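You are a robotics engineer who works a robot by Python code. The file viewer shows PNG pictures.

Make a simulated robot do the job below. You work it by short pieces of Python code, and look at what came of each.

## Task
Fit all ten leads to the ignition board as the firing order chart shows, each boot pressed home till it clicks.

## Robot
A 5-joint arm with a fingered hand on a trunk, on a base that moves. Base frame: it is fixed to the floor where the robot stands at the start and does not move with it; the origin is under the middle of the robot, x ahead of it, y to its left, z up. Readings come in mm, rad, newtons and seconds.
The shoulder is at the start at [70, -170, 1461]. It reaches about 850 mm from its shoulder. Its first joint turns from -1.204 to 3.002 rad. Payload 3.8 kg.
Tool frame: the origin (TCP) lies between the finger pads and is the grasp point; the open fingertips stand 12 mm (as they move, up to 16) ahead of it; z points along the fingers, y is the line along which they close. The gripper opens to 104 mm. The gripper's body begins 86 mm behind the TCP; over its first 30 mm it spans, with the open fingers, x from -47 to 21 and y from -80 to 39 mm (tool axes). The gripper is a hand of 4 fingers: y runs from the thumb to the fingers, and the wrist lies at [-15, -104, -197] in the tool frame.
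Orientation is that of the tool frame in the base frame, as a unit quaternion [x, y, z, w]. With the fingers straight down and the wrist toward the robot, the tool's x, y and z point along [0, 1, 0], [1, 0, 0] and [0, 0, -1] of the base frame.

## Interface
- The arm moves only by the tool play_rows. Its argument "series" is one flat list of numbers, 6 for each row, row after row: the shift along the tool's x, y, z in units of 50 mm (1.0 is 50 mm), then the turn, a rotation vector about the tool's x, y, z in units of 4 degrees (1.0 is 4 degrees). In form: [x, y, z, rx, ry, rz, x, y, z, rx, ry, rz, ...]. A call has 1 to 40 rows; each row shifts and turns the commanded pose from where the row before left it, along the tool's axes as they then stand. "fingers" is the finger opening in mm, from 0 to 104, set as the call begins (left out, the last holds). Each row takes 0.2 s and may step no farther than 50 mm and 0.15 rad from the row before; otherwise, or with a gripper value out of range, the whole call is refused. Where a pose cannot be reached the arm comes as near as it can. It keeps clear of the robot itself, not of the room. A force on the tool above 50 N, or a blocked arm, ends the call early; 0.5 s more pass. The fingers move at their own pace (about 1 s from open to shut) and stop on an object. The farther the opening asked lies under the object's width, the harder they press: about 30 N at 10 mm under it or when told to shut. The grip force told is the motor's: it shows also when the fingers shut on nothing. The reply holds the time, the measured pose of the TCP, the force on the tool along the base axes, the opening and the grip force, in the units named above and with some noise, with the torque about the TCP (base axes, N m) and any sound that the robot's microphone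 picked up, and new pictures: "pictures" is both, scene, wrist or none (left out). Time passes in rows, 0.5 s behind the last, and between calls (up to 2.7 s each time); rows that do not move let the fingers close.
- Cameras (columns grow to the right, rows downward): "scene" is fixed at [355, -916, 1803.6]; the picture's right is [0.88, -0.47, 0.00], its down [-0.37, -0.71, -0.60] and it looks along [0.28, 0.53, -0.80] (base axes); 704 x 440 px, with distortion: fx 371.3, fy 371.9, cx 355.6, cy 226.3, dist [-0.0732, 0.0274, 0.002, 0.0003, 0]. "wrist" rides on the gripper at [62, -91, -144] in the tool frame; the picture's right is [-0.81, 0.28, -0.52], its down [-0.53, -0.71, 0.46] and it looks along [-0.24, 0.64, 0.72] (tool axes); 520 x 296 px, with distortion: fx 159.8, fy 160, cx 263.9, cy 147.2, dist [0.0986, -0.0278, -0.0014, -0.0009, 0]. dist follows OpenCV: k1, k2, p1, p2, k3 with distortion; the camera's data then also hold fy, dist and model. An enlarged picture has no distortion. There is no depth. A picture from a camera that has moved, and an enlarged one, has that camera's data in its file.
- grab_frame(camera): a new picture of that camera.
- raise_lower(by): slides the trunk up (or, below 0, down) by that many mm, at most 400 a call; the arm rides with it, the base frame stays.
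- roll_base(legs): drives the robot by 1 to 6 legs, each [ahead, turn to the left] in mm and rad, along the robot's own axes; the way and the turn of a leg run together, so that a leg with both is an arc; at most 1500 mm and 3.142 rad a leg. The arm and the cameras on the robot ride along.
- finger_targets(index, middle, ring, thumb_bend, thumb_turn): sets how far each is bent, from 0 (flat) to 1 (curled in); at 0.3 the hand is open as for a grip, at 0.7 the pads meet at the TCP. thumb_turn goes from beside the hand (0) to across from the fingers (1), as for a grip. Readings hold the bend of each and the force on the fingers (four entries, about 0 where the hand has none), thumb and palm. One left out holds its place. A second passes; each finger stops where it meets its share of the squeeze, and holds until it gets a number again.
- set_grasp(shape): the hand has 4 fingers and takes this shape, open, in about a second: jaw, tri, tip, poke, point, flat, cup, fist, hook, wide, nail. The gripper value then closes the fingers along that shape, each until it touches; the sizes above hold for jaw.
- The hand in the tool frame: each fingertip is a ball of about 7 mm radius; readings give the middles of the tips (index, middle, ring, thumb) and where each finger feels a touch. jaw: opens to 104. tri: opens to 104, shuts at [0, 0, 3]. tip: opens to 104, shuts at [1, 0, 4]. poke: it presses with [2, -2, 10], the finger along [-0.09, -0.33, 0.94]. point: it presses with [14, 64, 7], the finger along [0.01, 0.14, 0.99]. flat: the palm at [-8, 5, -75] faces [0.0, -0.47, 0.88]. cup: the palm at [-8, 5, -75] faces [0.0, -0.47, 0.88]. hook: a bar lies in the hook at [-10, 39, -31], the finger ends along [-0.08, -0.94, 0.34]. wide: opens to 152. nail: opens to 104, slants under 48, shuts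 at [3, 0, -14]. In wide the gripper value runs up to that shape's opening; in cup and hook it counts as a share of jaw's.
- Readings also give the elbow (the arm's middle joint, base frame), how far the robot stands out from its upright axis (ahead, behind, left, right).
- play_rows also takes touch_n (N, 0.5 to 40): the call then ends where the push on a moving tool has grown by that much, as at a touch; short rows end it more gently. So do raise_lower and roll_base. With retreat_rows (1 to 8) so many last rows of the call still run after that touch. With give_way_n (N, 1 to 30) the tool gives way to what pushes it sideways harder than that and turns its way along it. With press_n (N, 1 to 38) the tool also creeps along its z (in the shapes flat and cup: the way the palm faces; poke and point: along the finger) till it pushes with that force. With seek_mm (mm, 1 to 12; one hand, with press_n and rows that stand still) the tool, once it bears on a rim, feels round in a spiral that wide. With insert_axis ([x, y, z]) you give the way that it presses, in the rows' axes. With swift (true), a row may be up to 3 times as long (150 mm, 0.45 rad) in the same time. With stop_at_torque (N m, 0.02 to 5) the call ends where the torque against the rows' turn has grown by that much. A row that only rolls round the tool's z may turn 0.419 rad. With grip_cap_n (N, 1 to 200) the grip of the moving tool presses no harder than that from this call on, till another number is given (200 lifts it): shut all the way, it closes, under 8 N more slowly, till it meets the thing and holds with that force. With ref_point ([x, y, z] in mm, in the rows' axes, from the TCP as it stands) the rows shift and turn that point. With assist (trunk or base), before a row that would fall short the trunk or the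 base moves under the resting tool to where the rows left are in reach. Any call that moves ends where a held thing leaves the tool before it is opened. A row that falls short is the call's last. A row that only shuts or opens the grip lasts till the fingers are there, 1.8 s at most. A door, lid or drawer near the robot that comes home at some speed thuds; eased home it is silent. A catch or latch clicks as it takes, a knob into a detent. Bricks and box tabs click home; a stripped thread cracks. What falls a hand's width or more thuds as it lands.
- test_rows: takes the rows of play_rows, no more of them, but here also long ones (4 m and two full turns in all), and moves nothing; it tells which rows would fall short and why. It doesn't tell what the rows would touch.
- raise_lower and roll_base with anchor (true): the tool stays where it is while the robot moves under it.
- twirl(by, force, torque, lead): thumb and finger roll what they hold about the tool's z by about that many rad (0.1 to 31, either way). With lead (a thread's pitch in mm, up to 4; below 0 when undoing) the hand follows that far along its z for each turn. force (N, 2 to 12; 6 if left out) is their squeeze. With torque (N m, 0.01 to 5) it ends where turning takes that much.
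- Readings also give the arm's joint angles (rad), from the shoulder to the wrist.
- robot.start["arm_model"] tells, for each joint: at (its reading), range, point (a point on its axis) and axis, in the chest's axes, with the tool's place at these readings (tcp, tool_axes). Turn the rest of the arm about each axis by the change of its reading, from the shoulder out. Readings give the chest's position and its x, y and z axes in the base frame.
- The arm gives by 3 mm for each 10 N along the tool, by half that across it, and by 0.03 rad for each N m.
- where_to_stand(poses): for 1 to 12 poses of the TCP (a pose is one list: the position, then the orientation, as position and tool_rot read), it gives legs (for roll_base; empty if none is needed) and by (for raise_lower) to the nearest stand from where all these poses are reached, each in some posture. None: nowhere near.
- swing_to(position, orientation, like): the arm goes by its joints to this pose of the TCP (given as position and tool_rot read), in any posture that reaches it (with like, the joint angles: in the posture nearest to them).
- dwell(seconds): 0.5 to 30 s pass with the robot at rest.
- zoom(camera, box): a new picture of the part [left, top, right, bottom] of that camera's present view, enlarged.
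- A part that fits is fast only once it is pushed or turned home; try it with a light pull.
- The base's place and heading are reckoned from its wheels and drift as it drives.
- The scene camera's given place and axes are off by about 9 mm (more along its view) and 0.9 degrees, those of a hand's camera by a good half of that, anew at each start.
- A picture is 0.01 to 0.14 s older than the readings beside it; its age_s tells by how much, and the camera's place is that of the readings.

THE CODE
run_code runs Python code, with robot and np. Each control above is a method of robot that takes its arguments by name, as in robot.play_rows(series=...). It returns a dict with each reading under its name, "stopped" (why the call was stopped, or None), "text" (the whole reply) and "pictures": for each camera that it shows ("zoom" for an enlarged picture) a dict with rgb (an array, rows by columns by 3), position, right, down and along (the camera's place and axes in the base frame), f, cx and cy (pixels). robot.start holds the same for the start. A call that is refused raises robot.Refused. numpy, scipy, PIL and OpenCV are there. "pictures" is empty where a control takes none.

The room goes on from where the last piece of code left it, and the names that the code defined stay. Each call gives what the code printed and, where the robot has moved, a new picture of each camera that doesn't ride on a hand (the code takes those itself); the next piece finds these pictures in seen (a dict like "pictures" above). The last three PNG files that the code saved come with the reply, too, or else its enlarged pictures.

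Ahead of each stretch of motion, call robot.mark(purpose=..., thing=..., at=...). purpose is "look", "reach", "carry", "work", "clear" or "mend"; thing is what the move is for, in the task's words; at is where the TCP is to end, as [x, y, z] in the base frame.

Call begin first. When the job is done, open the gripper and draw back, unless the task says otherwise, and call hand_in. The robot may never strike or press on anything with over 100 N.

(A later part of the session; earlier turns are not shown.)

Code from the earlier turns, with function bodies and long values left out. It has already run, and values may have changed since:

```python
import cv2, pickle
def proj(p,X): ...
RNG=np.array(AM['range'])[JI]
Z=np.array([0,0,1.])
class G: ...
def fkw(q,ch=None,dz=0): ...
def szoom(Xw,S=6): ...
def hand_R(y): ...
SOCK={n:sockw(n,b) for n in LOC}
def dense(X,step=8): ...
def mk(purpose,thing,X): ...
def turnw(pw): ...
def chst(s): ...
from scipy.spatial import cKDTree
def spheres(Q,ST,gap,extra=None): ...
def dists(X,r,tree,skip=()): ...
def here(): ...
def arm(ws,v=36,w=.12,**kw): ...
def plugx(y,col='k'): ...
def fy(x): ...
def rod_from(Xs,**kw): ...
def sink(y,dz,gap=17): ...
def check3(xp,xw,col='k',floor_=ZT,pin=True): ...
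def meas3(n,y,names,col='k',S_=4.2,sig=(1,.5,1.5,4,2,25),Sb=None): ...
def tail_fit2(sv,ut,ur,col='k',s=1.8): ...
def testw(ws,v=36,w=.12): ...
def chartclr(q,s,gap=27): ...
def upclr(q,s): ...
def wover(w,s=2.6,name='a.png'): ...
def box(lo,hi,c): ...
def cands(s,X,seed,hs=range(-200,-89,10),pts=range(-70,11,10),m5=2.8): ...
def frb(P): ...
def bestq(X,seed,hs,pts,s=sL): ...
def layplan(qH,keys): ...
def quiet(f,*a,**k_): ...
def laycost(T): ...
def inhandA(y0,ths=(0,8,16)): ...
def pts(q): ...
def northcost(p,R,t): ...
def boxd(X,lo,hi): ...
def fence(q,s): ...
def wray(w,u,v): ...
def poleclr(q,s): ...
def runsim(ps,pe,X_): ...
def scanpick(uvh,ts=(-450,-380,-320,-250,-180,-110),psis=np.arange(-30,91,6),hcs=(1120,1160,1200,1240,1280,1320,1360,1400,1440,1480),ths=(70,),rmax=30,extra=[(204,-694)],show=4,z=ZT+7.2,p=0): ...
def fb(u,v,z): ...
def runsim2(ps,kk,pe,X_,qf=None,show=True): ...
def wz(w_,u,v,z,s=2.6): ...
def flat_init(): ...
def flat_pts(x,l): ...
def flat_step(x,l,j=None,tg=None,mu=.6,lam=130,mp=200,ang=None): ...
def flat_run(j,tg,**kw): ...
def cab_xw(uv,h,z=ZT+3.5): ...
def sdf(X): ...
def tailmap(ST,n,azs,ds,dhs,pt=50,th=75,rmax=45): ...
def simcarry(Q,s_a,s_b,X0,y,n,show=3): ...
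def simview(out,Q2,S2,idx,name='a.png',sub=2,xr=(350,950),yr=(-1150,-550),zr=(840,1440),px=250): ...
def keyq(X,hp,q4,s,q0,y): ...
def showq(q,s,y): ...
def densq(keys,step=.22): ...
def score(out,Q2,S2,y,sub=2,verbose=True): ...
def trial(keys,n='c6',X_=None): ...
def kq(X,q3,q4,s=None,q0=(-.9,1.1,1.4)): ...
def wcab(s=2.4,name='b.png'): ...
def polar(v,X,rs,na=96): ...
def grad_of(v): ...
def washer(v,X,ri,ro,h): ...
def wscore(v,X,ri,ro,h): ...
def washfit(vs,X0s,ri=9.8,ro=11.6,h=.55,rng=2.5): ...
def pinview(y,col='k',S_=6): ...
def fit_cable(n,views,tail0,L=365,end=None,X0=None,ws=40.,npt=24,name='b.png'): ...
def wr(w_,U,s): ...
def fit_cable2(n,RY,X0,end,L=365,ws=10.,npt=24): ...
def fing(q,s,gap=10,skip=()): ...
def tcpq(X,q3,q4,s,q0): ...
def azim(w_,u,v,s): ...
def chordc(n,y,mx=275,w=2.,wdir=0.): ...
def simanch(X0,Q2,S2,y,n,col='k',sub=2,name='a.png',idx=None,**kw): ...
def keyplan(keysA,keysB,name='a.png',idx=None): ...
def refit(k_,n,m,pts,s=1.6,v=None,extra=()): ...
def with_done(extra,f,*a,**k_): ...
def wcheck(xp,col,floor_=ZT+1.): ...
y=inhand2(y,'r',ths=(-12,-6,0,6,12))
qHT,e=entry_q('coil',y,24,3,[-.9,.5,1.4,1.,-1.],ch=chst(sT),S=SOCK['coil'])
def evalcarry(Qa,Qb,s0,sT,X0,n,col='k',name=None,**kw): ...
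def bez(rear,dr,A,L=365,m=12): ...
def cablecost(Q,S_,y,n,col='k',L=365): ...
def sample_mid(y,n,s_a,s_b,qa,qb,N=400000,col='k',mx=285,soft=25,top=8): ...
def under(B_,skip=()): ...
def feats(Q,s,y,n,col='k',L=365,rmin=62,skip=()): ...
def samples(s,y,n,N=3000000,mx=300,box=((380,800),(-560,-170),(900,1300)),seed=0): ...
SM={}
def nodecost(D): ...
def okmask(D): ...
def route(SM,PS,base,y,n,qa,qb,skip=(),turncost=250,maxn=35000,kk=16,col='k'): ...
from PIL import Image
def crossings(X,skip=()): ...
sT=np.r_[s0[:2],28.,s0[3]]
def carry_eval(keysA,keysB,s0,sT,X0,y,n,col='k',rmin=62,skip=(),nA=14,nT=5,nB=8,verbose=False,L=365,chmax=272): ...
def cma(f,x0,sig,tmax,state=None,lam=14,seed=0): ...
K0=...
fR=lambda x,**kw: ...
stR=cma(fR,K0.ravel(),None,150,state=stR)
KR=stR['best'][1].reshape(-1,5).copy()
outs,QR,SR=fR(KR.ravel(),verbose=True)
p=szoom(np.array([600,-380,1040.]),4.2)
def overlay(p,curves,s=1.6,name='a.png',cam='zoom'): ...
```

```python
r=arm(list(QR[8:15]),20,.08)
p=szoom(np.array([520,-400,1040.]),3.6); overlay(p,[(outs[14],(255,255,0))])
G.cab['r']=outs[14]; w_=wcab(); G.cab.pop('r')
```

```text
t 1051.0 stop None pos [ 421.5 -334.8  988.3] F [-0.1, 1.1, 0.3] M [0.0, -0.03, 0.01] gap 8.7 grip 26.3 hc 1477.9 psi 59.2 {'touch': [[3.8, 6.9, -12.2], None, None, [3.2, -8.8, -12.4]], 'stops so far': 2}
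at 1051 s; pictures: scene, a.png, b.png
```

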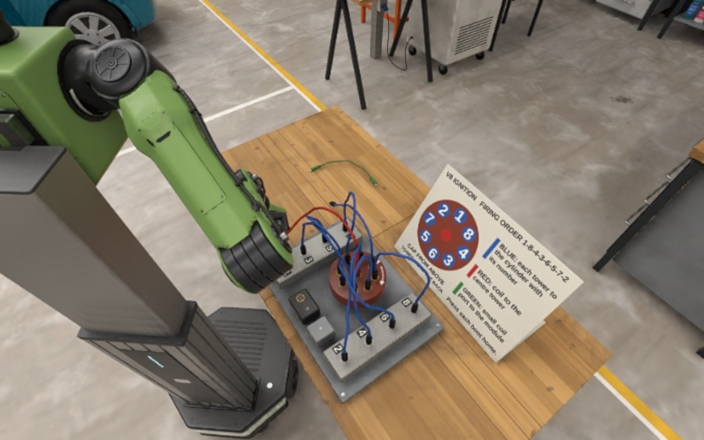

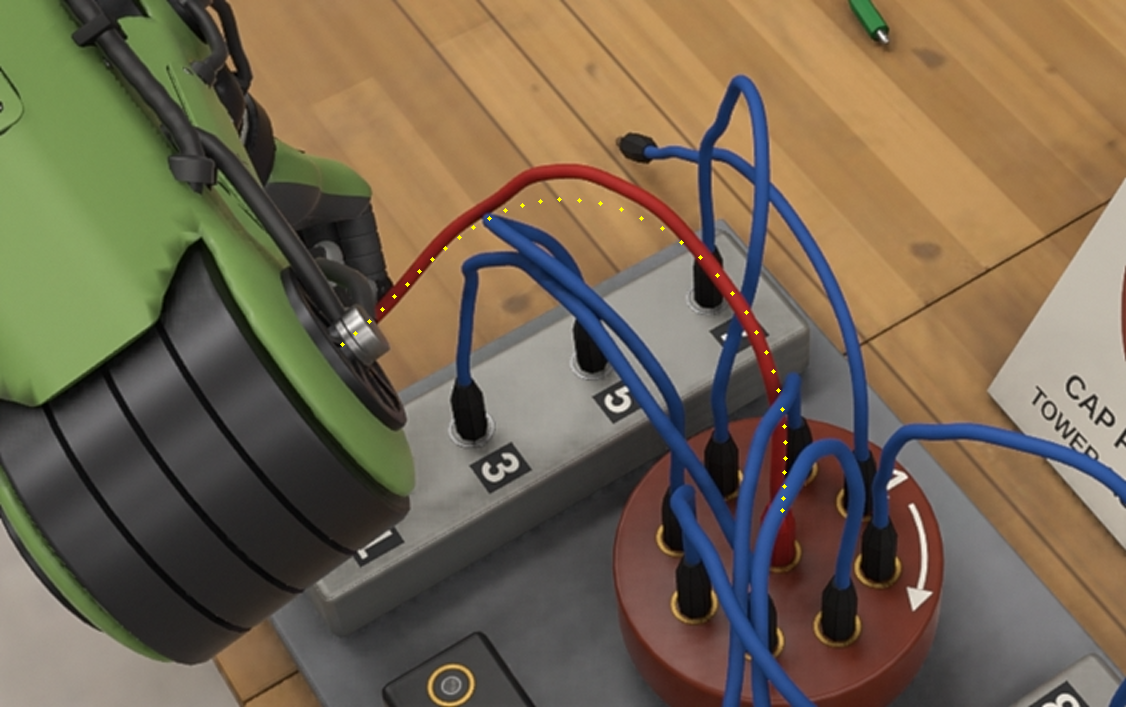

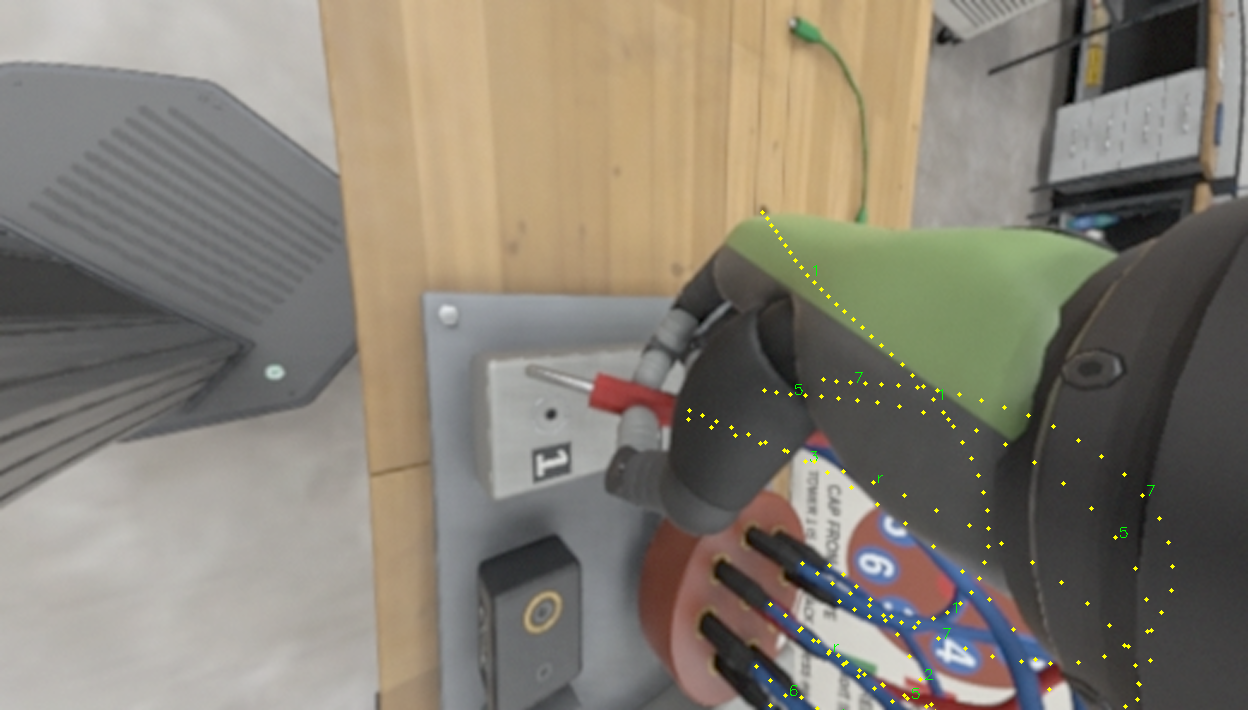

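```python
p=szoom(np.array([510,-360,1080.]),6); overlay(p,[(outs[14],(255,255,0)),(G.cab['5'],(0,255,255)),(G.cab['3'],(0,255,0))],s=2)
print(outs[14].round().tolist())
print(G.last['mean force'] if 'mean force' in G.last else None)
```

```text
[[438.0, -328.0, 1011.0], [450.0, -332.0, 1022.0], [461.0, -334.0, 1034.0], [472.0, -337.0, 1046.0], [482.0, -341.0, 1059.0], [493.0, -345.0, 1071.0], [503.0, -350.0, 1083.0], [514.0, -357.0, 1094.0], [524.0, -366.0, 1103.0], [535.0, -376.0, 1111.0], [545.0, -388.0, 1116.0], [555.0, -401.0, 1117.0], [564.0, -415.0, 1116.0], [572.0, -429.0, 1111.0], [578.0, -442.0, 1103.0], [582.0, -453.0, 1092.0], [585.0, -463.0, 1079.0], [586.0, -471.0, 1064.0], [586.0, -476.0, 1048.0], [585.0, -480.0, 1032.0], [584.0, -482.0, 1016.0], [583.0, -483.0, 999.0], [582.0, -483.0, 982.0]]
None
at 1051 s; pictures: a.png
```

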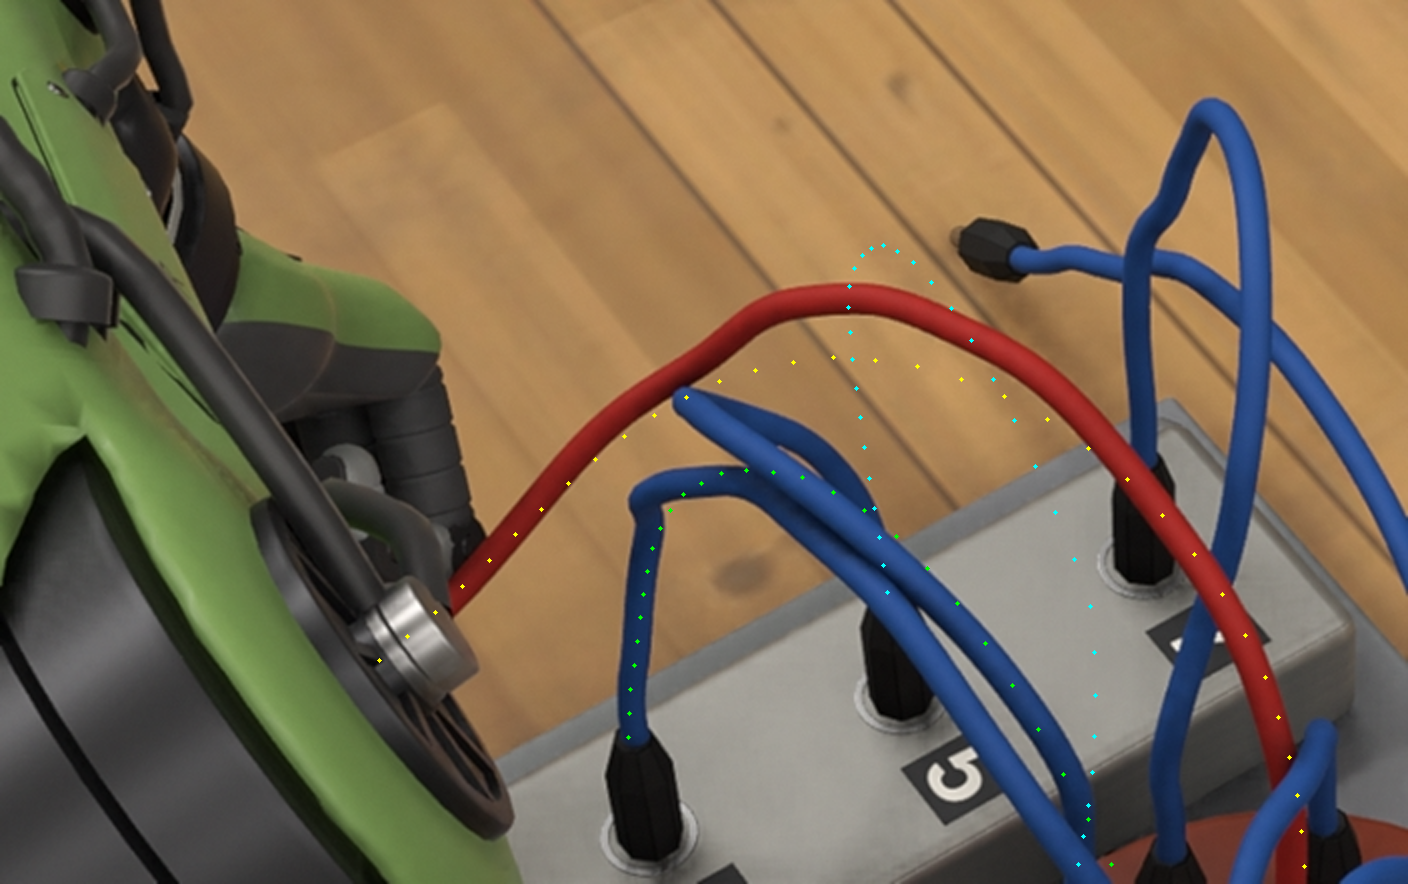

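```python
C5old=G.cab['5'].copy(); sv=p
refit('5','T5','c5',[(1085,800),(1040,700),(960,612),(880,545),(790,470),(720,422),(683,400),(740,417),(800,440),(850,490),(878,535)],s=2,v=p)
print(G.cab['5'][::3].round().tolist())
overlay(p,[(G.cab['5'],(0,255,255))],s=2)
Q_,D_=SM[list(SM)[0]]
m=(np.linalg.norm(D_['plug'][:,:2]-[430,-330],axis=1)<70)&(D_['hand']>3)&(D_['c']>.2)&(D_['hard']>15)&(D_['soft']>5)
i=np.where(m)[0]; i=i[np.argsort(-(D_['plug'][i,2]-60*D_['dirn'][i,2]))][:25]
for j in i: print(Q_[j].round(2).tolist(),D_['plug'][j].round(),D_['dirn'][j].round(2),'c %.2f ch %.0f hand %.0f soft %.0f'%(D_['c'][j],D_['chord'][j],D_['hand'][j],D_['soft'][j]))
```

```text
cost 47.7
5 top [ 518. -392. 1110.]
[[544.0, -453.0, 985.0], [547.0, -454.0, 1009.0], [549.0, -453.0, 1032.0], [547.0, -448.0, 1056.0], [542.0, -439.0, 1077.0], [533.0, -425.0, 1094.0], [524.0, -407.0, 1106.0], [515.0, -385.0, 1110.0], [508.0, -363.0, 1105.0], [506.0, -344.0, 1092.0], [508.0, -329.0, 1073.0], [515.0, -321.0, 1052.0], [525.0, -318.0, 1031.0], [537.0, -319.0, 1011.0], [549.0, -323.0, 990.0], [555.0, -327.0, 968.0]]
[-1.04, 0.71, 1.52, 1.86, -0.88] [ 405. -292. 1153.] [-0.31  0.78 -0.54] c 0.44 ch 296 hand 30 soft 24
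[-1.02, 1.4, 1.45, 1.74, 1.94] [ 488. -296. 1237.] [-0.44 -0.12  0.89] c 0.56 ch 298 hand 30 soft 26
[-1.06, 1.31, 1.35, 1.91, 1.41] [ 480. -349. 1220.] [-0.66 -0.39  0.64] c 0.37 ch 266 hand 30 soft 20
[-1.05, 1.4, 1.49, 1.68, 2.2] [ 484. -287. 1237.] [-0.29  0.09  0.95] c 0.71 ch 299 hand 30 soft 19
[-1.06, 1.41, 1.36, 1.82, 1.45] [ 495. -327. 1217.] [-0.68 -0.36  0.63] c 0.29 ch 273 hand 30 soft 33
[-1.06, 1.39, 1.38, 1.81, 1.71] [ 490. -324. 1226.] [-0.55 -0.23  0.8 ] c 0.48 ch 276 hand 31 soft 24
[-1.01, 1.35, 1.48, 1.69, 1.56] [ 473. -296. 1213.] [-0.66 -0.31  0.69] c 0.33 ch 293 hand 29 soft 17
[-0.95, 0.65, 1.4, 1.9, -1.46] [ 442. -293. 1147.] [ 0.27  0.87 -0.4 ] c 0.21 ch 278 hand 32 soft 27
[-1.02, 1.32, 1.33, 1.82, 1.71] [ 497. -329. 1216.] [-0.59 -0.2   0.78] c 0.48 ch 263 hand 31 soft 19
[-0.91, 0.62, 1.44, 1.92, -0.68] [ 408. -273. 1143.] [-0.41  0.8  -0.43] c 0.62 ch 294 hand 31 soft 35
[-0.99, 0.72, 1.48, 1.75, -1.04] [ 434. -272. 1129.] [-0.12  0.78 -0.62] c 0.38 ch 284 hand 31 soft 10
[-1.03, 0.63, 1.45, 1.81, -1.28] [ 421. -297. 1130.] [ 0.11  0.82 -0.56] c 0.21 ch 279 hand 33 soft 49
[-1.05, 0.67, 1.54, 1.78, -0.41] [ 378. -284. 1135.] [-0.66  0.6  -0.46] c 0.65 ch 299 hand 30 soft 43
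[-1.04, 1.28, 1.28, 1.84, 1.54] [ 492. -346. 1203.] [-0.67 -0.24  0.7 ] c 0.46 ch 246 hand 30 soft 18
[-0.93, 0.66, 1.43, 1.8, -1.0] [ 437. -268. 1124.] [-0.11  0.82 -0.57] c 0.45 ch 279 hand 32 soft 19
[-0.99, 0.54, 1.49, 1.8, -0.8] [ 389. -277. 1127.] [-0.28  0.81 -0.51] c 0.54 ch 297 hand 33 soft 64
[-0.96, 0.6, 1.4, 1.87, -1.08] [ 421. -291. 1125.] [-0.03  0.85 -0.53] c 0.37 ch 275 hand 33 soft 47
[-0.91, 0.65, 1.34, 1.91, -1.05] [ 439. -290. 1125.] [-0.06  0.85 -0.52] c 0.41 ch 265 hand 33 soft 18
[-1.05, 0.74, 1.5, 1.82, 0.04] [ 372. -306. 1140.] [-0.92  0.31 -0.25] c 0.72 ch 289 hand 29 soft 13
[-1.05, 0.66, 1.54, 1.59, -1.32] [ 427. -271. 1114.] [ 0.16  0.74 -0.66] c 0.20 ch 287 hand 31 soft 46
[-0.99, 1.21, 1.23, 1.87, 1.56] [ 493. -353. 1195.] [-0.68 -0.21  0.7 ] c 0.49 ch 236 hand 30 soft 12
[-0.86, 0.55, 1.36, 1.89, -1.31] [ 439. -274. 1129.] [ 0.22  0.89 -0.41] c 0.33 ch 279 hand 33 soft 29
[-1.01, 0.71, 1.51, 1.64, -1.03] [ 431. -265. 1112.] [-0.1   0.72 -0.68] c 0.37 ch 283 hand 31 soft 21
[-1.05, 0.57, 1.37, 1.91, -0.99] [ 394. -327. 1118.] [-0.13  0.81 -0.58] c 0.30 ch 269 hand 35 soft 64
[-0.96, 0.66, 1.35, 1.92, -0.68] [ 416. -303. 1120.] [-0.41  0.73 -0.54] c 0.54 ch 262 hand 34 soft 22
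at 1051 s; pictures: a.png
```

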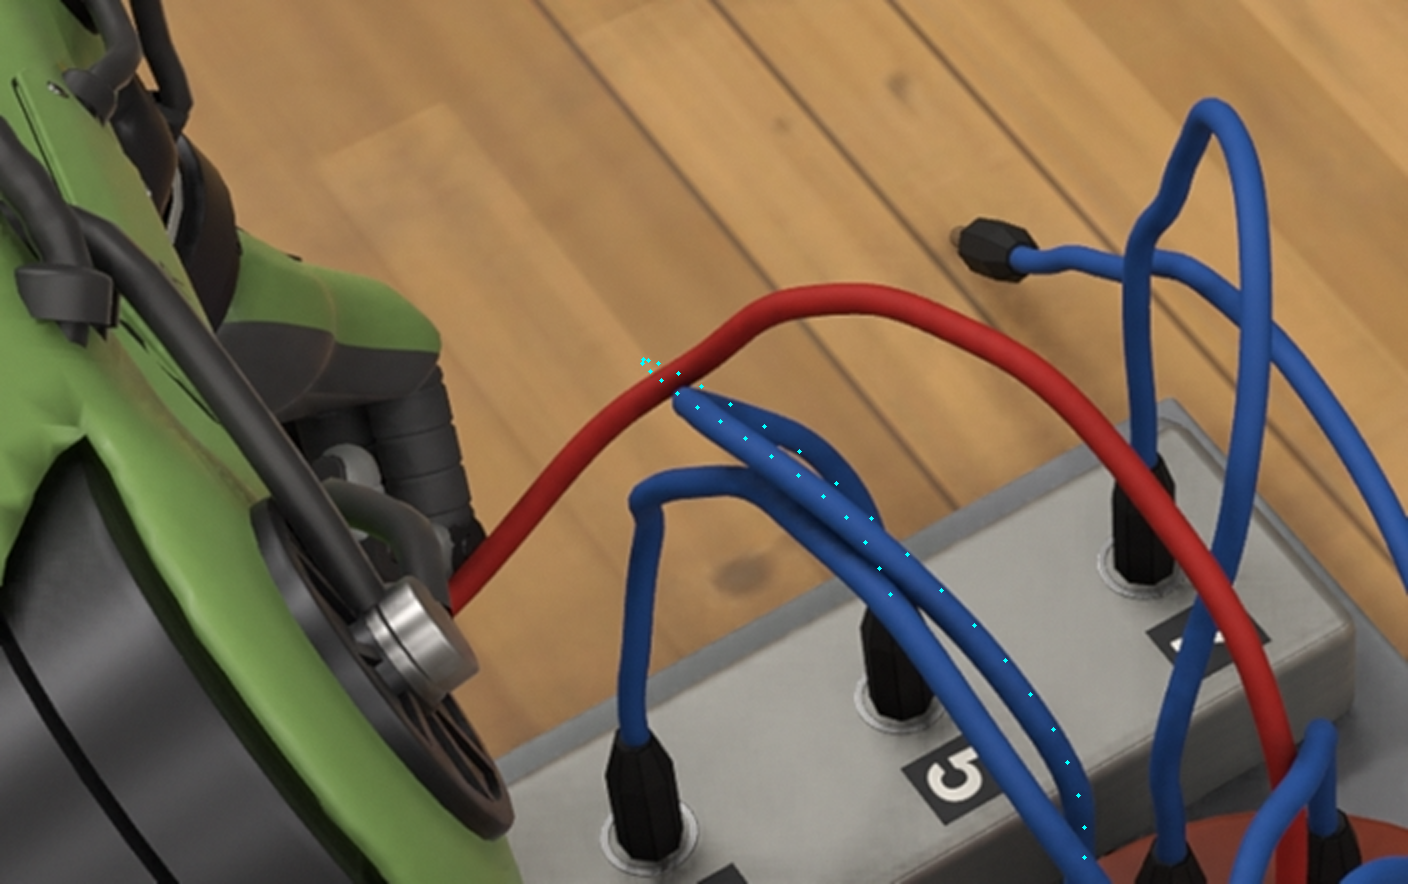

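```python
from scipy.interpolate import PchipInterpolator as PI
def dq(K,m):
    K=np.array(K); s_=np.r_[0,np.cumsum(np.linalg.norm(np.diff(K,axis=0)*[2,2,1.6,1,.6],axis=1)+1e-6)]; return PI(s_,K)(np.linspace(0,s_[-1],m+1))
def build(q0,s0,segs):
    """segs: ('a',keys,n) or ('s',stand,n)"""
    Q=[np.array(q0,float)]; S_=[np.array(s0,float)]; part=[0]
    for j,(kind,v,m) in enumerate(segs):
        if kind=='a': Qn=dq([Q[-1]]+list(v),m)[1:]; Q+=list(Qn); S_+=[S_[-1]]*m
        else: S_+=list(np.linspace(S_[-1],v,m+1)[1:]); Q+=[Q[-1]]*m
        part+=[j]*m
    return np.array(Q),np.array(S_),np.array(part)
def carry2(Q,S_,part,X0,y,n,col='k',rmin=62,HP=None,verbose=False,L=365,chmax=275,um=25,wu=.06,u0=2,ue=0,ms=30,kmax=9):
    Xh,r,nm,p,B=spheres(Q,S_,9,plugx(y,col)); a=hand_R(y)[:,0]; rear=p+B@(y[:3]-40*a); dr=-(B@a); A=SOCK[n]+[0,0,40]; R_=rod_from(X0,L=L)
    if HP is None: HP=np.vstack([dense(C,6) for k_,C in G.cab.items()])
    h,s=dists(Xh,r,cKDTree(np.vstack(list(G.cab.values())))); h=h.min(1); s=s.min(1)
    und=[];dh=[];kap=[];jump=[];prev=None;outs=[]
    keep=[i for i,n_ in enumerate(nm) if n_!='plug' and n_ not in('idx0','th0','idx1','th1')]
    for i in range(len(Q)):
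        X=R_.solve(rear[i],dr[i],end=(A,-Z),obst=False,it=120)[:R_.n+1]; D=dense(X,8); outs.append(X.copy())
        Dm=D[np.linalg.norm(D[:,:2]-A[:2],axis=1)>rmin]
        und.append((HP[None,:,2]-Dm[:,None,2]-1.5*np.maximum(np.linalg.norm(Dm[:,None,:2]-HP[None,:,:2],axis=-1)-7,0)).max() if len(Dm) else -50)
        dh.append((np.linalg.norm(D[3:,None]-Xh[i][keep],axis=-1)-r[keep]-3.5).min()); kap.append(np.arccos(np.clip(R_.T[0]@dr[i],-1,1))*2/R_.l[0]); jump.append(0 if prev is None else np.linalg.norm(X-prev,axis=1).max()); prev=X.copy()
    und,dh,kap,jump=map(np.array,(und,dh,kap,jump)); ch=np.linalg.norm(rear-A,axis=1); ii=np.minimum(np.arange(len(Q)),np.arange(len(Q))[::-1])
    lo=RNG[:,0]+.09; hi=RNG[:,1]-.11; lo[1]=.05; lo[2]=.36; P=lambda v:float((np.maximum(v,0)**2).sum())
    U=np.c_[Q*[70,70,60,45,22],p*.45]; seg=np.linalg.norm(np.diff(U,axis=0),axis=1); acc=np.linalg.norm(np.diff(U,2,axis=0),axis=1)*(part[1:-1]==part[2:])
    c=dict(len=float(seg.sum()*.5+(acc**2).sum()*.02),und=P((und+um)[u0:len(Q)-ue])*wu,hand=P(7-dh),soft=P(np.minimum(ms,np.minimum(s[0]+6*np.arange(len(Q)),s[-1]+6*np.arange(len(Q))[::-1]))-s)*.1,hard=P(np.minimum(32,np.minimum(h[0]+8*np.arange(len(Q)),h[-1]+8*np.arange(len(Q))[::-1]))-h)*.2,ch=P(ch-chmax)*.1,kap=P(kap*1000-kmax)*.5,lim=P(lo-Q)*1e5+P(Q-hi)*1e5,jump=P(jump-70)*.02)
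    if verbose:
        print({k_:round(v_,1) for k_,v_ in c.items()})
        for i in range(len(Q)): print(i,int(S_[i,2]),Q[i].round(2).tolist(),rear[i].round().tolist(),'top %.0f und %.0f hand %.0f soft %.0f hard %.0f chord %.0f R %.0f'%(outs[i][:,2].max(),und[i],dh[i],s[i],h[i],ch[i],1/max(kap[i],1e-4)))
        return outs,Q,S_,part
    return sum(c.values())
s1=here(); HP5=np.vstack([dense(C,6) for C in list(G.cab.values())+[C5old+[0,0,10]]]); X14=outs[14]
def fR2(x,**kw):
    K=x[:25].reshape(-1,5); pm=43+x[25]*50
    return carry2(*build(G.q,s1,[('a',K[:2],5),('s',np.r_[s1[:2],pm,s1[3]],3),('a',K[2:4],6),('s',sT,3),('a',[K[4],qHT],6)]),X14,y,'C',col='r',HP=HP5,um=30,**kw)
x0=np.r_[[-1.03,.72,2.38,-1.0,.5],[-1.04,.76,2.36,-.8,.4],[-1.04,.82,2.25,-.3,.2],[-1.04,.84,2.1,.2,-.05],[-1.05,.82,1.85,.55,-.6],0]
o_=fR2(x0,verbose=True)
st2=cma(fR2,x0,np.r_[np.tile([.02,.06,.05,.15,.2],5),.08],170)
```

```text
{'len': 130.9, 'und': 2051.8, 'hand': 0.0, 'soft': 0.0, 'hard': 0.0, 'ch': 0.0, 'kap': 0.0, 'lim': 0.1, 'jump': 0.0}
0 58 [-1.02, 0.67, 2.38, -1.28, 0.53] [438.0, -328.0, 1011.0] top 1117 und 19 hand 8 soft 35 hard 43 chord 211 R 205
1 58 [-1.02, 0.69, 2.38, -1.18, 0.52] [441.0, -309.0, 1010.0] top 1112 und 17 hand 8 soft 49 hard 48 chord 223 R 268
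2 58 [-1.03, 0.7, 2.38, -1.08, 0.51] [443.0, -292.0, 1011.0] top 1106 und 22 hand 9 soft 60 hard 60 chord 236 R 395
3 58 [-1.03, 0.72, 2.38, -0.99, 0.5] [443.0, -275.0, 1013.0] top 1100 und 28 hand 9 soft 64 hard 73 chord 250 R 493
4 58 [-1.04, 0.74, 2.37, -0.89, 0.46] [445.0, -260.0, 1015.0] top 1095 und 34 hand 10 soft 64 hard 84 chord 261 R 313
5 58 [-1.04, 0.76, 2.36, -0.8, 0.4] [446.0, -248.0, 1017.0] top 1089 und 40 hand 10 soft 64 hard 87 chord 271 R 187
6 53 [-1.04, 0.76, 2.36, -0.8, 0.4] [445.0, -279.0, 1017.0] top 1104 und 25 hand 9 soft 63 hard 73 chord 246 R 503
7 48 [-1.04, 0.76, 2.36, -0.8, 0.4] [441.0, -310.0, 1017.0] top 1116 und 13 hand 8 soft 47 hard 59 chord 224 R 218
8 43 [-1.04, 0.76, 2.36, -0.8, 0.4] [434.0, -340.0, 1017.0] top 1125 und 7 hand 7 soft 33 hard 54 chord 206 R 135
9 43 [-1.04, 0.79, 2.33, -0.63, 0.34] [442.0, -320.0, 1020.0] top 1121 und 15 hand 8 soft 41 hard 59 chord 216 R 177
10 43 [-1.04, 0.81, 2.29, -0.46, 0.27] [447.0, -303.0, 1024.0] top 1117 und 11 hand 8 soft 48 hard 65 chord 227 R 272
11 43 [-1.04, 0.82, 2.25, -0.29, 0.2] [450.0, -288.0, 1030.0] top 1115 und 13 hand 9 soft 52 hard 65 chord 238 R 513
12 43 [-1.04, 0.83, 2.2, -0.13, 0.12] [451.0, -277.0, 1036.0] top 1115 und 16 hand 9 soft 53 hard 67 chord 247 R 571
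13 43 [-1.04, 0.84, 2.15, 0.04, 0.04] [452.0, -271.0, 1043.0] top 1116 und 15 hand 9 soft 53 hard 70 chord 253 R 339
14 43 [-1.04, 0.84, 2.1, 0.2, -0.05] [452.0, -268.0, 1050.0] top 1119 und 15 hand 9 soft 52 hard 73 chord 258 R 244
15 38 [-1.04, 0.84, 2.1, 0.2, -0.05] [449.0, -298.0, 1050.0] top 1130 und -1 hand 9 soft 48 hard 65 chord 235 R 1068
16 33 [-1.04, 0.84, 2.1, 0.2, -0.05] [444.0, -328.0, 1050.0] top 1139 und -14 hand 9 soft 50 hard 69 chord 216 R 341
17 28 [-1.04, 0.84, 2.1, 0.2, -0.05] [436.0, -357.0, 1050.0] top 1144 und -39 hand 8 soft 50 hard 79 chord 202 R 214
18 28 [-1.04, 0.83, 2.03, 0.31, -0.21] [437.0, -368.0, 1045.0] top 1146 und -36 hand 9 soft 55 hard 68 chord 193 R 268
19 28 [-1.05, 0.83, 1.96, 0.41, -0.37] [437.0, -381.0, 1040.0] top 1146 und -32 hand 9 soft 59 hard 58 chord 183 R 351
20 28 [-1.05, 0.82, 1.88, 0.51, -0.53] [436.0, -398.0, 1033.0] top 1146 und -32 hand 9 soft 64 hard 48 chord 174 R 515
21 28 [-1.05, 0.82, 1.81, 0.6, -0.69] [433.0, -417.0, 1027.0] top 1144 und -38 hand 9 soft 64 hard 41 chord 166 R 1089
22 28 [-1.06, 0.81, 1.72, 0.68, -0.84] [428.0, -438.0, 1019.0] top 1141 und -50 hand 10 soft 64 hard 31 chord 162 R 3182
23 28 [-1.06, 0.8, 1.63, 0.76, -0.99] [422.0, -462.0, 1011.0] top 1137 und -67 hand 10 soft 64 hard 21 chord 162 R 568
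gen 78 best 259.0 sig 0.25
at 1051 s; pictures: none, as the robot has not moved
```

```python
st2=cma(fR2,x0,None,150,state=st2); o_=fR2(st2['best'][1],verbose=True); print(st2['best'][1][:25].reshape(-1,5).round(2))
```

```text
gen 153 best 226.2 sig 0.10
{'len': 157.7, 'und': 67.3, 'hand': 0.0, 'soft': 1.1, 'hard': 0.1, 'ch': 0.0, 'kap': 0.0, 'lim': 0.1, 'jump': 0.0}
0 58 [-1.02, 0.67, 2.38, -1.28, 0.53] [438.0, -328.0, 1011.0] top 1117 und 19 hand 8 soft 35 hard 43 chord 211 R 205
1 58 [-1.02, 0.63, 2.39, -1.36, 0.87] [420.0, -337.0, 1008.0] top 1120 und -15 hand 8 soft 28 hard 44 chord 217 R 150
2 58 [-1.02, 0.6, 2.4, -1.42, 1.06] [410.0, -343.0, 1008.0] top 1117 und -31 hand 8 soft 30 hard 44 chord 221 R 172
3 58 [-1.02, 0.59, 2.4, -1.45, 1.11] [405.0, -347.0, 1009.0] top 1115 und -30 hand 8 soft 32 hard 43 chord 222 R 195
4 58 [-1.02, 0.6, 2.4, -1.46, 1.01] [408.0, -350.0, 1011.0] top 1120 und -30 hand 8 soft 30 hard 43 chord 218 R 178
5 58 [-1.01, 0.62, 2.4, -1.47, 0.7] [420.0, -354.0, 1016.0] top 1126 und -21 hand 8 soft 27 hard 44 chord 207 R 160
6 50 [-1.01, 0.62, 2.4, -1.47, 0.7] [401.0, -399.0, 1016.0] top 1128 und -55 hand 8 soft 43 hard 53 chord 200 R 147
7 41 [-1.01, 0.62, 2.4, -1.47, 0.7] [376.0, -441.0, 1016.0] top 1119 und -30 hand 9 soft 64 hard 61 chord 211 R 264
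8 33 [-1.01, 0.62, 2.4, -1.47, 0.7] [344.0, -479.0, 1016.0] top 1104 und -3 hand 8 soft 64 hard 62 chord 238 R 313
9 33 [-1.04, 0.62, 2.39, -1.17, 0.41] [366.0, -442.0, 1007.0] top 1112 und -30 hand 8 soft 64 hard 57 chord 220 R 208
10 33 [-1.05, 0.62, 2.36, -0.87, 0.17] [385.0, -404.0, 1006.0] top 1120 und -49 hand 7 soft 64 hard 59 chord 211 R 138
11 33 [-1.06, 0.62, 2.32, -0.58, -0.01] [403.0, -368.0, 1014.0] top 1124 und -20 hand 8 soft 59 hard 50 chord 213 R 168
12 33 [-1.06, 0.63, 2.25, -0.29, -0.14] [417.0, -343.0, 1024.0] top 1127 und -21 hand 8 soft 62 hard 51 chord 218 R 277
13 33 [-1.05, 0.66, 2.15, -0.0, -0.25] [428.0, -335.0, 1030.0] top 1131 und -20 hand 9 soft 63 hard 53 chord 216 R 453
14 33 [-1.04, 0.7, 2.02, 0.28, -0.31] [436.0, -338.0, 1034.0] top 1136 und -28 hand 9 soft 55 hard 56 chord 209 R 450
15 31 [-1.04, 0.7, 2.02, 0.28, -0.31] [434.0, -348.0, 1034.0] top 1137 und -32 hand 9 soft 60 hard 56 chord 204 R 364
16 29 [-1.04, 0.7, 2.02, 0.28, -0.31] [431.0, -358.0, 1034.0] top 1139 und -34 hand 9 soft 60 hard 56 chord 200 R 318
17 28 [-1.04, 0.7, 2.02, 0.28, -0.31] [427.0, -368.0, 1034.0] top 1139 und -38 hand 9 soft 61 hard 56 chord 197 R 293
18 28 [-1.03, 0.66, 1.97, 0.38, -0.44] [424.0, -373.0, 1032.0] top 1139 und -43 hand 9 soft 64 hard 50 chord 196 R 492
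19 28 [-1.03, 0.64, 1.91, 0.48, -0.57] [421.0, -382.0, 1028.0] top 1138 und -45 hand 9 soft 64 hard 44 chord 193 R 1148
20 28 [-1.03, 0.65, 1.84, 0.56, -0.68] [419.0, -396.0, 1024.0] top 1137 und -47 hand 10 soft 64 hard 37 chord 187 R 2998
21 28 [-1.04, 0.68, 1.78, 0.63, -0.79] [417.0, -414.0, 1019.0] top 1136 und -51 hand 10 soft 64 hard 31 chord 180 R 1018
22 28 [-1.05, 0.73, 1.71, 0.7, -0.89] [417.0, -436.0, 1014.0] top 1136 und -59 hand 10 soft 64 hard 28 chord 172 R 646
23 28 [-1.06, 0.8, 1.63, 0.76, -0.99] [422.0, -462.0, 1011.0] top 1137 und -67 hand 10 soft 64 hard 21 chord 162 R 568
[[-1.02  0.59  2.4  -1.45  1.12]
 [-1.01  0.62  2.4  -1.47  0.7 ]
 [-1.06  0.62  2.32 -0.6   0.  ]
 [-1.04  0.7   2.02  0.28 -0.31]
 [-1.03  0.64  1.9   0.49 -0.58]]
at 1051 s; pictures: none, as the robot has not moved
```

```python
def fR3(x,**kw):
    K=x.reshape(-1,5); Q,S_,part=build(G.q,s1,[('a',K[:1],2),('s',np.r_[s1[:2],47,s1[3]],2),('a',K[1:4],8),('s',sT,4),('a',[qHT],4)])
    c=carry2(Q,S_,part,X14,y,'C',col='r',HP=HP5,um=55,u0=11,ue=3,wu=.04,**kw)
    if kw: return c
    return c+2e3*((K[0]-[-1.035,.73,2.37,-.98,.47])**2).sum()
x0=np.r_[[-1.035,.73,2.37,-.98,.47],[-1.05,.88,2.22,-.15,.15],[-1.05,.88,2.0,.6,-.2],[-1.04,.78,1.72,1.3,-.45]]
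o_=fR3(x0,verbose=True)
st3=cma(fR3,x0,np.tile([.02,.06,.05,.12,.2],4),140); o_=fR3(st3['best'][1],verbose=True); print(st3['best'][1].reshape(-1,5).round(2))
```

```text
{'len': 173.2, 'und': 162.1, 'hand': 0.0, 'soft': 1.7, 'hard': 0.0, 'ch': 97.2, 'kap': 7.7, 'lim': 0.1, 'jump': 0.0}
0 58 [-1.02, 0.67, 2.38, -1.28, 0.53] [438.0, -328.0, 1011.0] top 1117 und 19 hand 8 soft 35 hard 43 chord 211 R 205
1 58 [-1.03, 0.7, 2.38, -1.13, 0.5] [443.0, -303.0, 1009.0] top 1109 und 20 hand 8 soft 54 hard 50 chord 226 R 316
2 58 [-1.03, 0.73, 2.37, -0.98, 0.47] [446.0, -278.0, 1011.0] top 1101 und 28 hand 9 soft 64 hard 67 chord 245 R 487
3 52 [-1.03, 0.73, 2.37, -0.98, 0.47] [441.0, -313.0, 1011.0] top 1114 und 17 hand 8 soft 46 hard 51 chord 221 R 210
4 47 [-1.03, 0.73, 2.37, -0.98, 0.47] [433.0, -347.0, 1011.0] top 1124 und 7 hand 7 soft 26 hard 47 chord 202 R 127
5 47 [-1.04, 0.81, 2.33, -0.68, 0.36] [449.0, -308.0, 1017.0] top 1115 und 15 hand 8 soft 44 hard 58 chord 220 R 235
6 47 [-1.05, 0.86, 2.27, -0.39, 0.25] [455.0, -275.0, 1027.0] top 1108 und 19 hand 9 soft 51 hard 65 chord 245 R 467
7 47 [-1.05, 0.88, 2.21, -0.1, 0.13] [452.0, -251.0, 1042.0] top 1104 und 26 hand 9 soft 51 hard 82 chord 270 R 162
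8 47 [-1.05, 0.88, 2.13, 0.2, -0.01] [448.0, -238.0, 1059.0] top 1107 und 36 hand 9 soft 48 hard 98 chord 287 R 101
9 47 [-1.05, 0.88, 2.04, 0.49, -0.15] [444.0, -238.0, 1077.0] top 1119 und 36 hand 9 soft 43 hard 107 chord 294 R 84
10 47 [-1.05, 0.87, 1.94, 0.77, -0.27] [439.0, -249.0, 1096.0] top 1134 und 26 hand 9 soft 43 hard 113 chord 293 R 87
11 47 [-1.05, 0.83, 1.83, 1.04, -0.37] [433.0, -271.0, 1112.0] top 1150 und 5 hand 9 soft 52 hard 105 chord 287 R 108
12 47 [-1.04, 0.78, 1.72, 1.3, -0.45] [424.0, -301.0, 1125.0] top 1163 und -35 hand 9 soft 54 hard 89 chord 277 R 150
13 42 [-1.04, 0.78, 1.72, 1.3, -0.45] [419.0, -327.0, 1125.0] top 1168 und -48 hand 9 soft 64 hard 94 chord 264 R 195
14 37 [-1.04, 0.78, 1.72, 1.3, -0.45] [412.0, -353.0, 1125.0] top 1170 und -74 hand 10 soft 64 hard 103 chord 254 R 213
15 32 [-1.04, 0.78, 1.72, 1.3, -0.45] [402.0, -378.0, 1125.0] top 1170 und -93 hand 10 soft 64 hard 116 chord 249 R 190
16 28 [-1.04, 0.78, 1.72, 1.3, -0.45] [391.0, -402.0, 1125.0] top 1168 und -70 hand 11 soft 64 hard 132 chord 249 R 148
17 28 [-1.05, 0.79, 1.7, 1.17, -0.58] [402.0, -411.0, 1095.0] top 1160 und -77 hand 11 soft 64 hard 118 chord 222 R 182
18 28 [-1.05, 0.79, 1.68, 1.03, -0.72] [411.0, -424.0, 1066.0] top 1154 und -80 hand 11 soft 64 hard 82 chord 197 R 232
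19 28 [-1.06, 0.8, 1.66, 0.9, -0.85] [417.0, -442.0, 1038.0] top 1146 und -82 hand 10 soft 64 hard 52 chord 176 R 326
20 28 [-1.06, 0.8, 1.63, 0.76, -0.99] [422.0, -462.0, 1011.0] top 1137 und -67 hand 10 soft 64 hard 21 chord 162 R 568
gen 79 best 176.9 sig 0.15
{'len': 159.0, 'und': 16.4, 'hand': 0.0, 'soft': 1.0, 'hard': 0.0, 'ch': 0.0, 'kap': 0.0, 'lim': 0.1, 'jump': 0.0}
0 58 [-1.02, 0.67, 2.38, -1.28, 0.53] [438.0, -328.0, 1011.0] top 1117 und 19 hand 8 soft 35 hard 43 chord 211 R 205
1 58 [-1.03, 0.7, 2.38, -1.13, 0.5] [444.0, -301.0, 1010.0] top 1109 und 20 hand 9 soft 55 hard 52 chord 228 R 336
2 58 [-1.03, 0.73, 2.38, -0.97, 0.48] [446.0, -273.0, 1013.0] top 1100 und 29 hand 9 soft 64 hard 73 chord 250 R 462
3 52 [-1.03, 0.73, 2.38, -0.97, 0.48] [442.0, -307.0, 1013.0] top 1113 und 16 hand 8 soft 48 hard 56 chord 224 R 230
4 47 [-1.03, 0.73, 2.38, -0.97, 0.48] [434.0, -341.0, 1013.0] top 1124 und 9 hand 7 soft 29 hard 49 chord 205 R 133
5 47 [-1.03, 0.78, 2.3, -0.65, 0.43] [448.0, -307.0, 1010.0] top 1113 und 22 hand 8 soft 40 hard 57 chord 221 R 177
6 47 [-1.04, 0.82, 2.22, -0.34, 0.33] [455.0, -280.0, 1015.0] top 1105 und 23 hand 8 soft 44 hard 59 chord 239 R 355
7 47 [-1.05, 0.85, 2.14, -0.03, 0.18] [454.0, -263.0, 1027.0] top 1103 und 24 hand 9 soft 43 hard 66 chord 256 R 355
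8 47 [-1.06, 0.87, 2.05, 0.27, -0.03] [451.0, -258.0, 1041.0] top 1109 und 24 hand 9 soft 41 hard 72 chord 264 R 182
9 47 [-1.06, 0.86, 1.94, 0.54, -0.22] [451.0, -264.0, 1053.0] top 1121 und 18 hand 9 soft 41 hard 73 chord 262 R 161
10 47 [-1.05, 0.83, 1.82, 0.8, -0.41] [450.0, -282.0, 1064.0] top 1135 und 3 hand 9 soft 39 hard 71 chord 251 R 187
11 47 [-1.04, 0.78, 1.69, 1.05, -0.6] [448.0, -308.0, 1072.0] top 1148 und -37 hand 9 soft 30 hard 68 chord 235 R 261
12 47 [-1.02, 0.72, 1.54, 1.28, -0.8] [442.0, -341.0, 1075.0] top 1154 und -53 hand 10 soft 27 hard 45 chord 217 R 324
13 42 [-1.02, 0.72, 1.54, 1.28, -0.8] [433.0, -369.0, 1075.0] top 1156 und -72 hand 10 soft 46 hard 51 chord 206 R 325
14 37 [-1.02, 0.72, 1.54, 1.28, -0.8] [423.0, -395.0, 1075.0] top 1155 und -86 hand 10 soft 64 hard 65 chord 201 R 250
15 32 [-1.02, 0.72, 1.54, 1.28, -0.8] [410.0, -421.0, 1075.0] top 1154 und -61 hand 11 soft 64 hard 84 chord 203 R 173
16 28 [-1.02, 0.72, 1.54, 1.28, -0.8] [394.0, -446.0, 1075.0] top 1151 und -45 hand 12 soft 64 hard 96 chord 210 R 120
17 28 [-1.03, 0.74, 1.56, 1.15, -0.84] [403.0, -447.0, 1059.0] top 1149 und -59 hand 11 soft 64 hard 78 chord 195 R 153
18 28 [-1.04, 0.76, 1.59, 1.02, -0.89] [410.0, -450.0, 1042.0] top 1146 und -71 hand 11 soft 64 hard 56 chord 182 R 207
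19 28 [-1.05, 0.78, 1.61, 0.89, -0.94] [417.0, -455.0, 1026.0] top 1142 und -75 hand 10 soft 64 hard 37 chord 171 R 309
20 28 [-1.06, 0.8, 1.63, 0.76, -0.99] [422.0, -462.0, 1011.0] top 1137 und -67 hand 10 soft 64 hard 21 chord 162 R 568
[[-1.03  0.73  2.38 -0.97  0.48]
 [-1.04  0.83  2.2  -0.28  0.31]
 [-1.06  0.87  2.06  0.25 -0.02]
 [-1.02  0.72  1.54  1.28 -0.8 ]]
at 1051 s; pictures: none, as the robot has not moved
```

```python
K3=st3['best'][1].reshape(-1,5).copy(); K3[3]=[-1.03,.75,1.63,1.29,-.62]; K3[2]=[-1.05,.87,2.06,.3,-.04]
outs,QR,SR,part=fR3(K3.ravel(),verbose=True)
r=arm(list(QR[1:3]),20,.08)
r=turnw(47); print(here())
r=arm(list(QR[5:13]),22,.10)
p=szoom(np.array([510,-390,1060.]),4); overlay(p,[(outs[12],(255,255,0))])
G.cab['r']=outs[12]; w_=wcab(); G.cab.pop('r')
```

```text
{'len': 164.7, 'und': 71.9, 'hand': 0.0, 'soft': 0.2, 'hard': 0.0, 'ch': 0.6, 'kap': 0.0, 'lim': 0.1, 'jump': 0.0}
0 58 [-1.02, 0.67, 2.38, -1.28, 0.53] [438.0, -328.0, 1011.0] top 1117 und 19 hand 8 soft 35 hard 43 chord 211 R 205
1 58 [-1.03, 0.7, 2.38, -1.13, 0.5] [444.0, -301.0, 1010.0] top 1109 und 20 hand 9 soft 55 hard 52 chord 228 R 336
2 58 [-1.03, 0.73, 2.38, -0.97, 0.48] [446.0, -273.0, 1013.0] top 1100 und 29 hand 9 soft 64 hard 73 chord 250 R 462
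3 52 [-1.03, 0.73, 2.38, -0.97, 0.48] [442.0, -307.0, 1013.0] top 1113 und 16 hand 8 soft 48 hard 56 chord 224 R 230
4 47 [-1.03, 0.73, 2.38, -0.97, 0.48] [434.0, -341.0, 1013.0] top 1124 und 9 hand 7 soft 29 hard 49 chord 205 R 133
5 47 [-1.03, 0.78, 2.3, -0.66, 0.43] [448.0, -309.0, 1009.0] top 1113 und 24 hand 8 soft 39 hard 55 chord 219 R 170
6 47 [-1.04, 0.82, 2.22, -0.36, 0.34] [455.0, -282.0, 1014.0] top 1106 und 22 hand 8 soft 44 hard 59 chord 237 R 327
7 47 [-1.04, 0.85, 2.15, -0.06, 0.2] [455.0, -261.0, 1027.0] top 1103 und 24 hand 9 soft 43 hard 68 chord 257 R 356
8 47 [-1.05, 0.87, 2.08, 0.23, 0.0] [452.0, -249.0, 1047.0] top 1107 und 28 hand 9 soft 42 hard 82 chord 273 R 147
9 47 [-1.05, 0.87, 1.99, 0.51, -0.17] [449.0, -250.0, 1064.0] top 1119 und 26 hand 9 soft 40 hard 90 chord 277 R 118
10 47 [-1.05, 0.85, 1.88, 0.78, -0.33] [446.0, -264.0, 1079.0] top 1134 und 14 hand 9 soft 43 hard 93 chord 273 R 125
11 47 [-1.04, 0.81, 1.76, 1.04, -0.48] [442.0, -288.0, 1092.0] top 1149 und -14 hand 9 soft 48 hard 85 chord 261 R 163
12 47 [-1.03, 0.75, 1.63, 1.29, -0.62] [435.0, -320.0, 1099.0] top 1159 und -45 hand 9 soft 46 hard 66 chord 245 R 234
13 42 [-1.03, 0.75, 1.63, 1.29, -0.62] [428.0, -347.0, 1099.0] top 1162 und -66 hand 10 soft 49 hard 71 chord 233 R 280
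14 37 [-1.03, 0.75, 1.63, 1.29, -0.62] [419.0, -374.0, 1099.0] top 1163 und -85 hand 10 soft 64 hard 82 chord 225 R 259
15 32 [-1.03, 0.75, 1.63, 1.29, -0.62] [408.0, -399.0, 1099.0] top 1161 und -80 hand 10 soft 64 hard 97 chord 223 R 197
16 28 [-1.03, 0.75, 1.63, 1.29, -0.62] [394.0, -424.0, 1099.0] top 1159 und -55 hand 11 soft 64 hard 117 chord 226 R 140
17 28 [-1.04, 0.76, 1.63, 1.16, -0.71] [403.0, -429.0, 1076.0] top 1154 und -61 hand 11 soft 64 hard 95 chord 206 R 171
18 28 [-1.05, 0.78, 1.63, 1.03, -0.8] [411.0, -437.0, 1054.0] top 1150 und -78 hand 11 soft 64 hard 71 chord 188 R 223
19 28 [-1.05, 0.79, 1.63, 0.89, -0.89] [417.0, -449.0, 1032.0] top 1144 und -84 hand 10 soft 64 hard 43 chord 173 R 320
20 28 [-1.06, 0.8, 1.63, 0.76, -0.99] [422.0, -462.0, 1011.0] top 1137 und -67 hand 10 soft 64 hard 21 chord 162 R 568
t 1052.9 stop None pos [ 428.  -274.8  990.9] F [-0.1, 0.0, -0.2] M [0.0, 0.02, 0.04] gap 8.7 grip 25.9 hc 1477.9 psi 59.2 {'touch': [[3.9, 7.6, -12.5], None, None, [3.0, -9.3, -12.9]], 'stops so far': 2}
t 1054.2 stop None pos [ 416.5 -343.3  988.5] F [0.8, 1.2, -0.3] M [0.0, -0.01, 0.0] gap 8.7 grip 26.3 hc 1477.9 psi 47.2 {'touch': [[2.7, 6.9, -12.1], None, None, [2.8, -8.7, -12.6]], 'stops so far': 2}
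[ 106.42 -250.     46.86 1477.9 ]
t 1059.7 stop None pos [ 428.7 -303.6 1084.9] F [-0.3, -0.3, -0.1] M [0.01, 0.05, 0.03] gap 8.2 grip 25.6 hc 1476.6 psi 47.3 {'touch': [[4.4, 6.4, -11.3], None, None, [3.9, -8.9, -12.6]], 'stops so far': 2}
at 1060 s; pictures: scene, a.png, b.png
```

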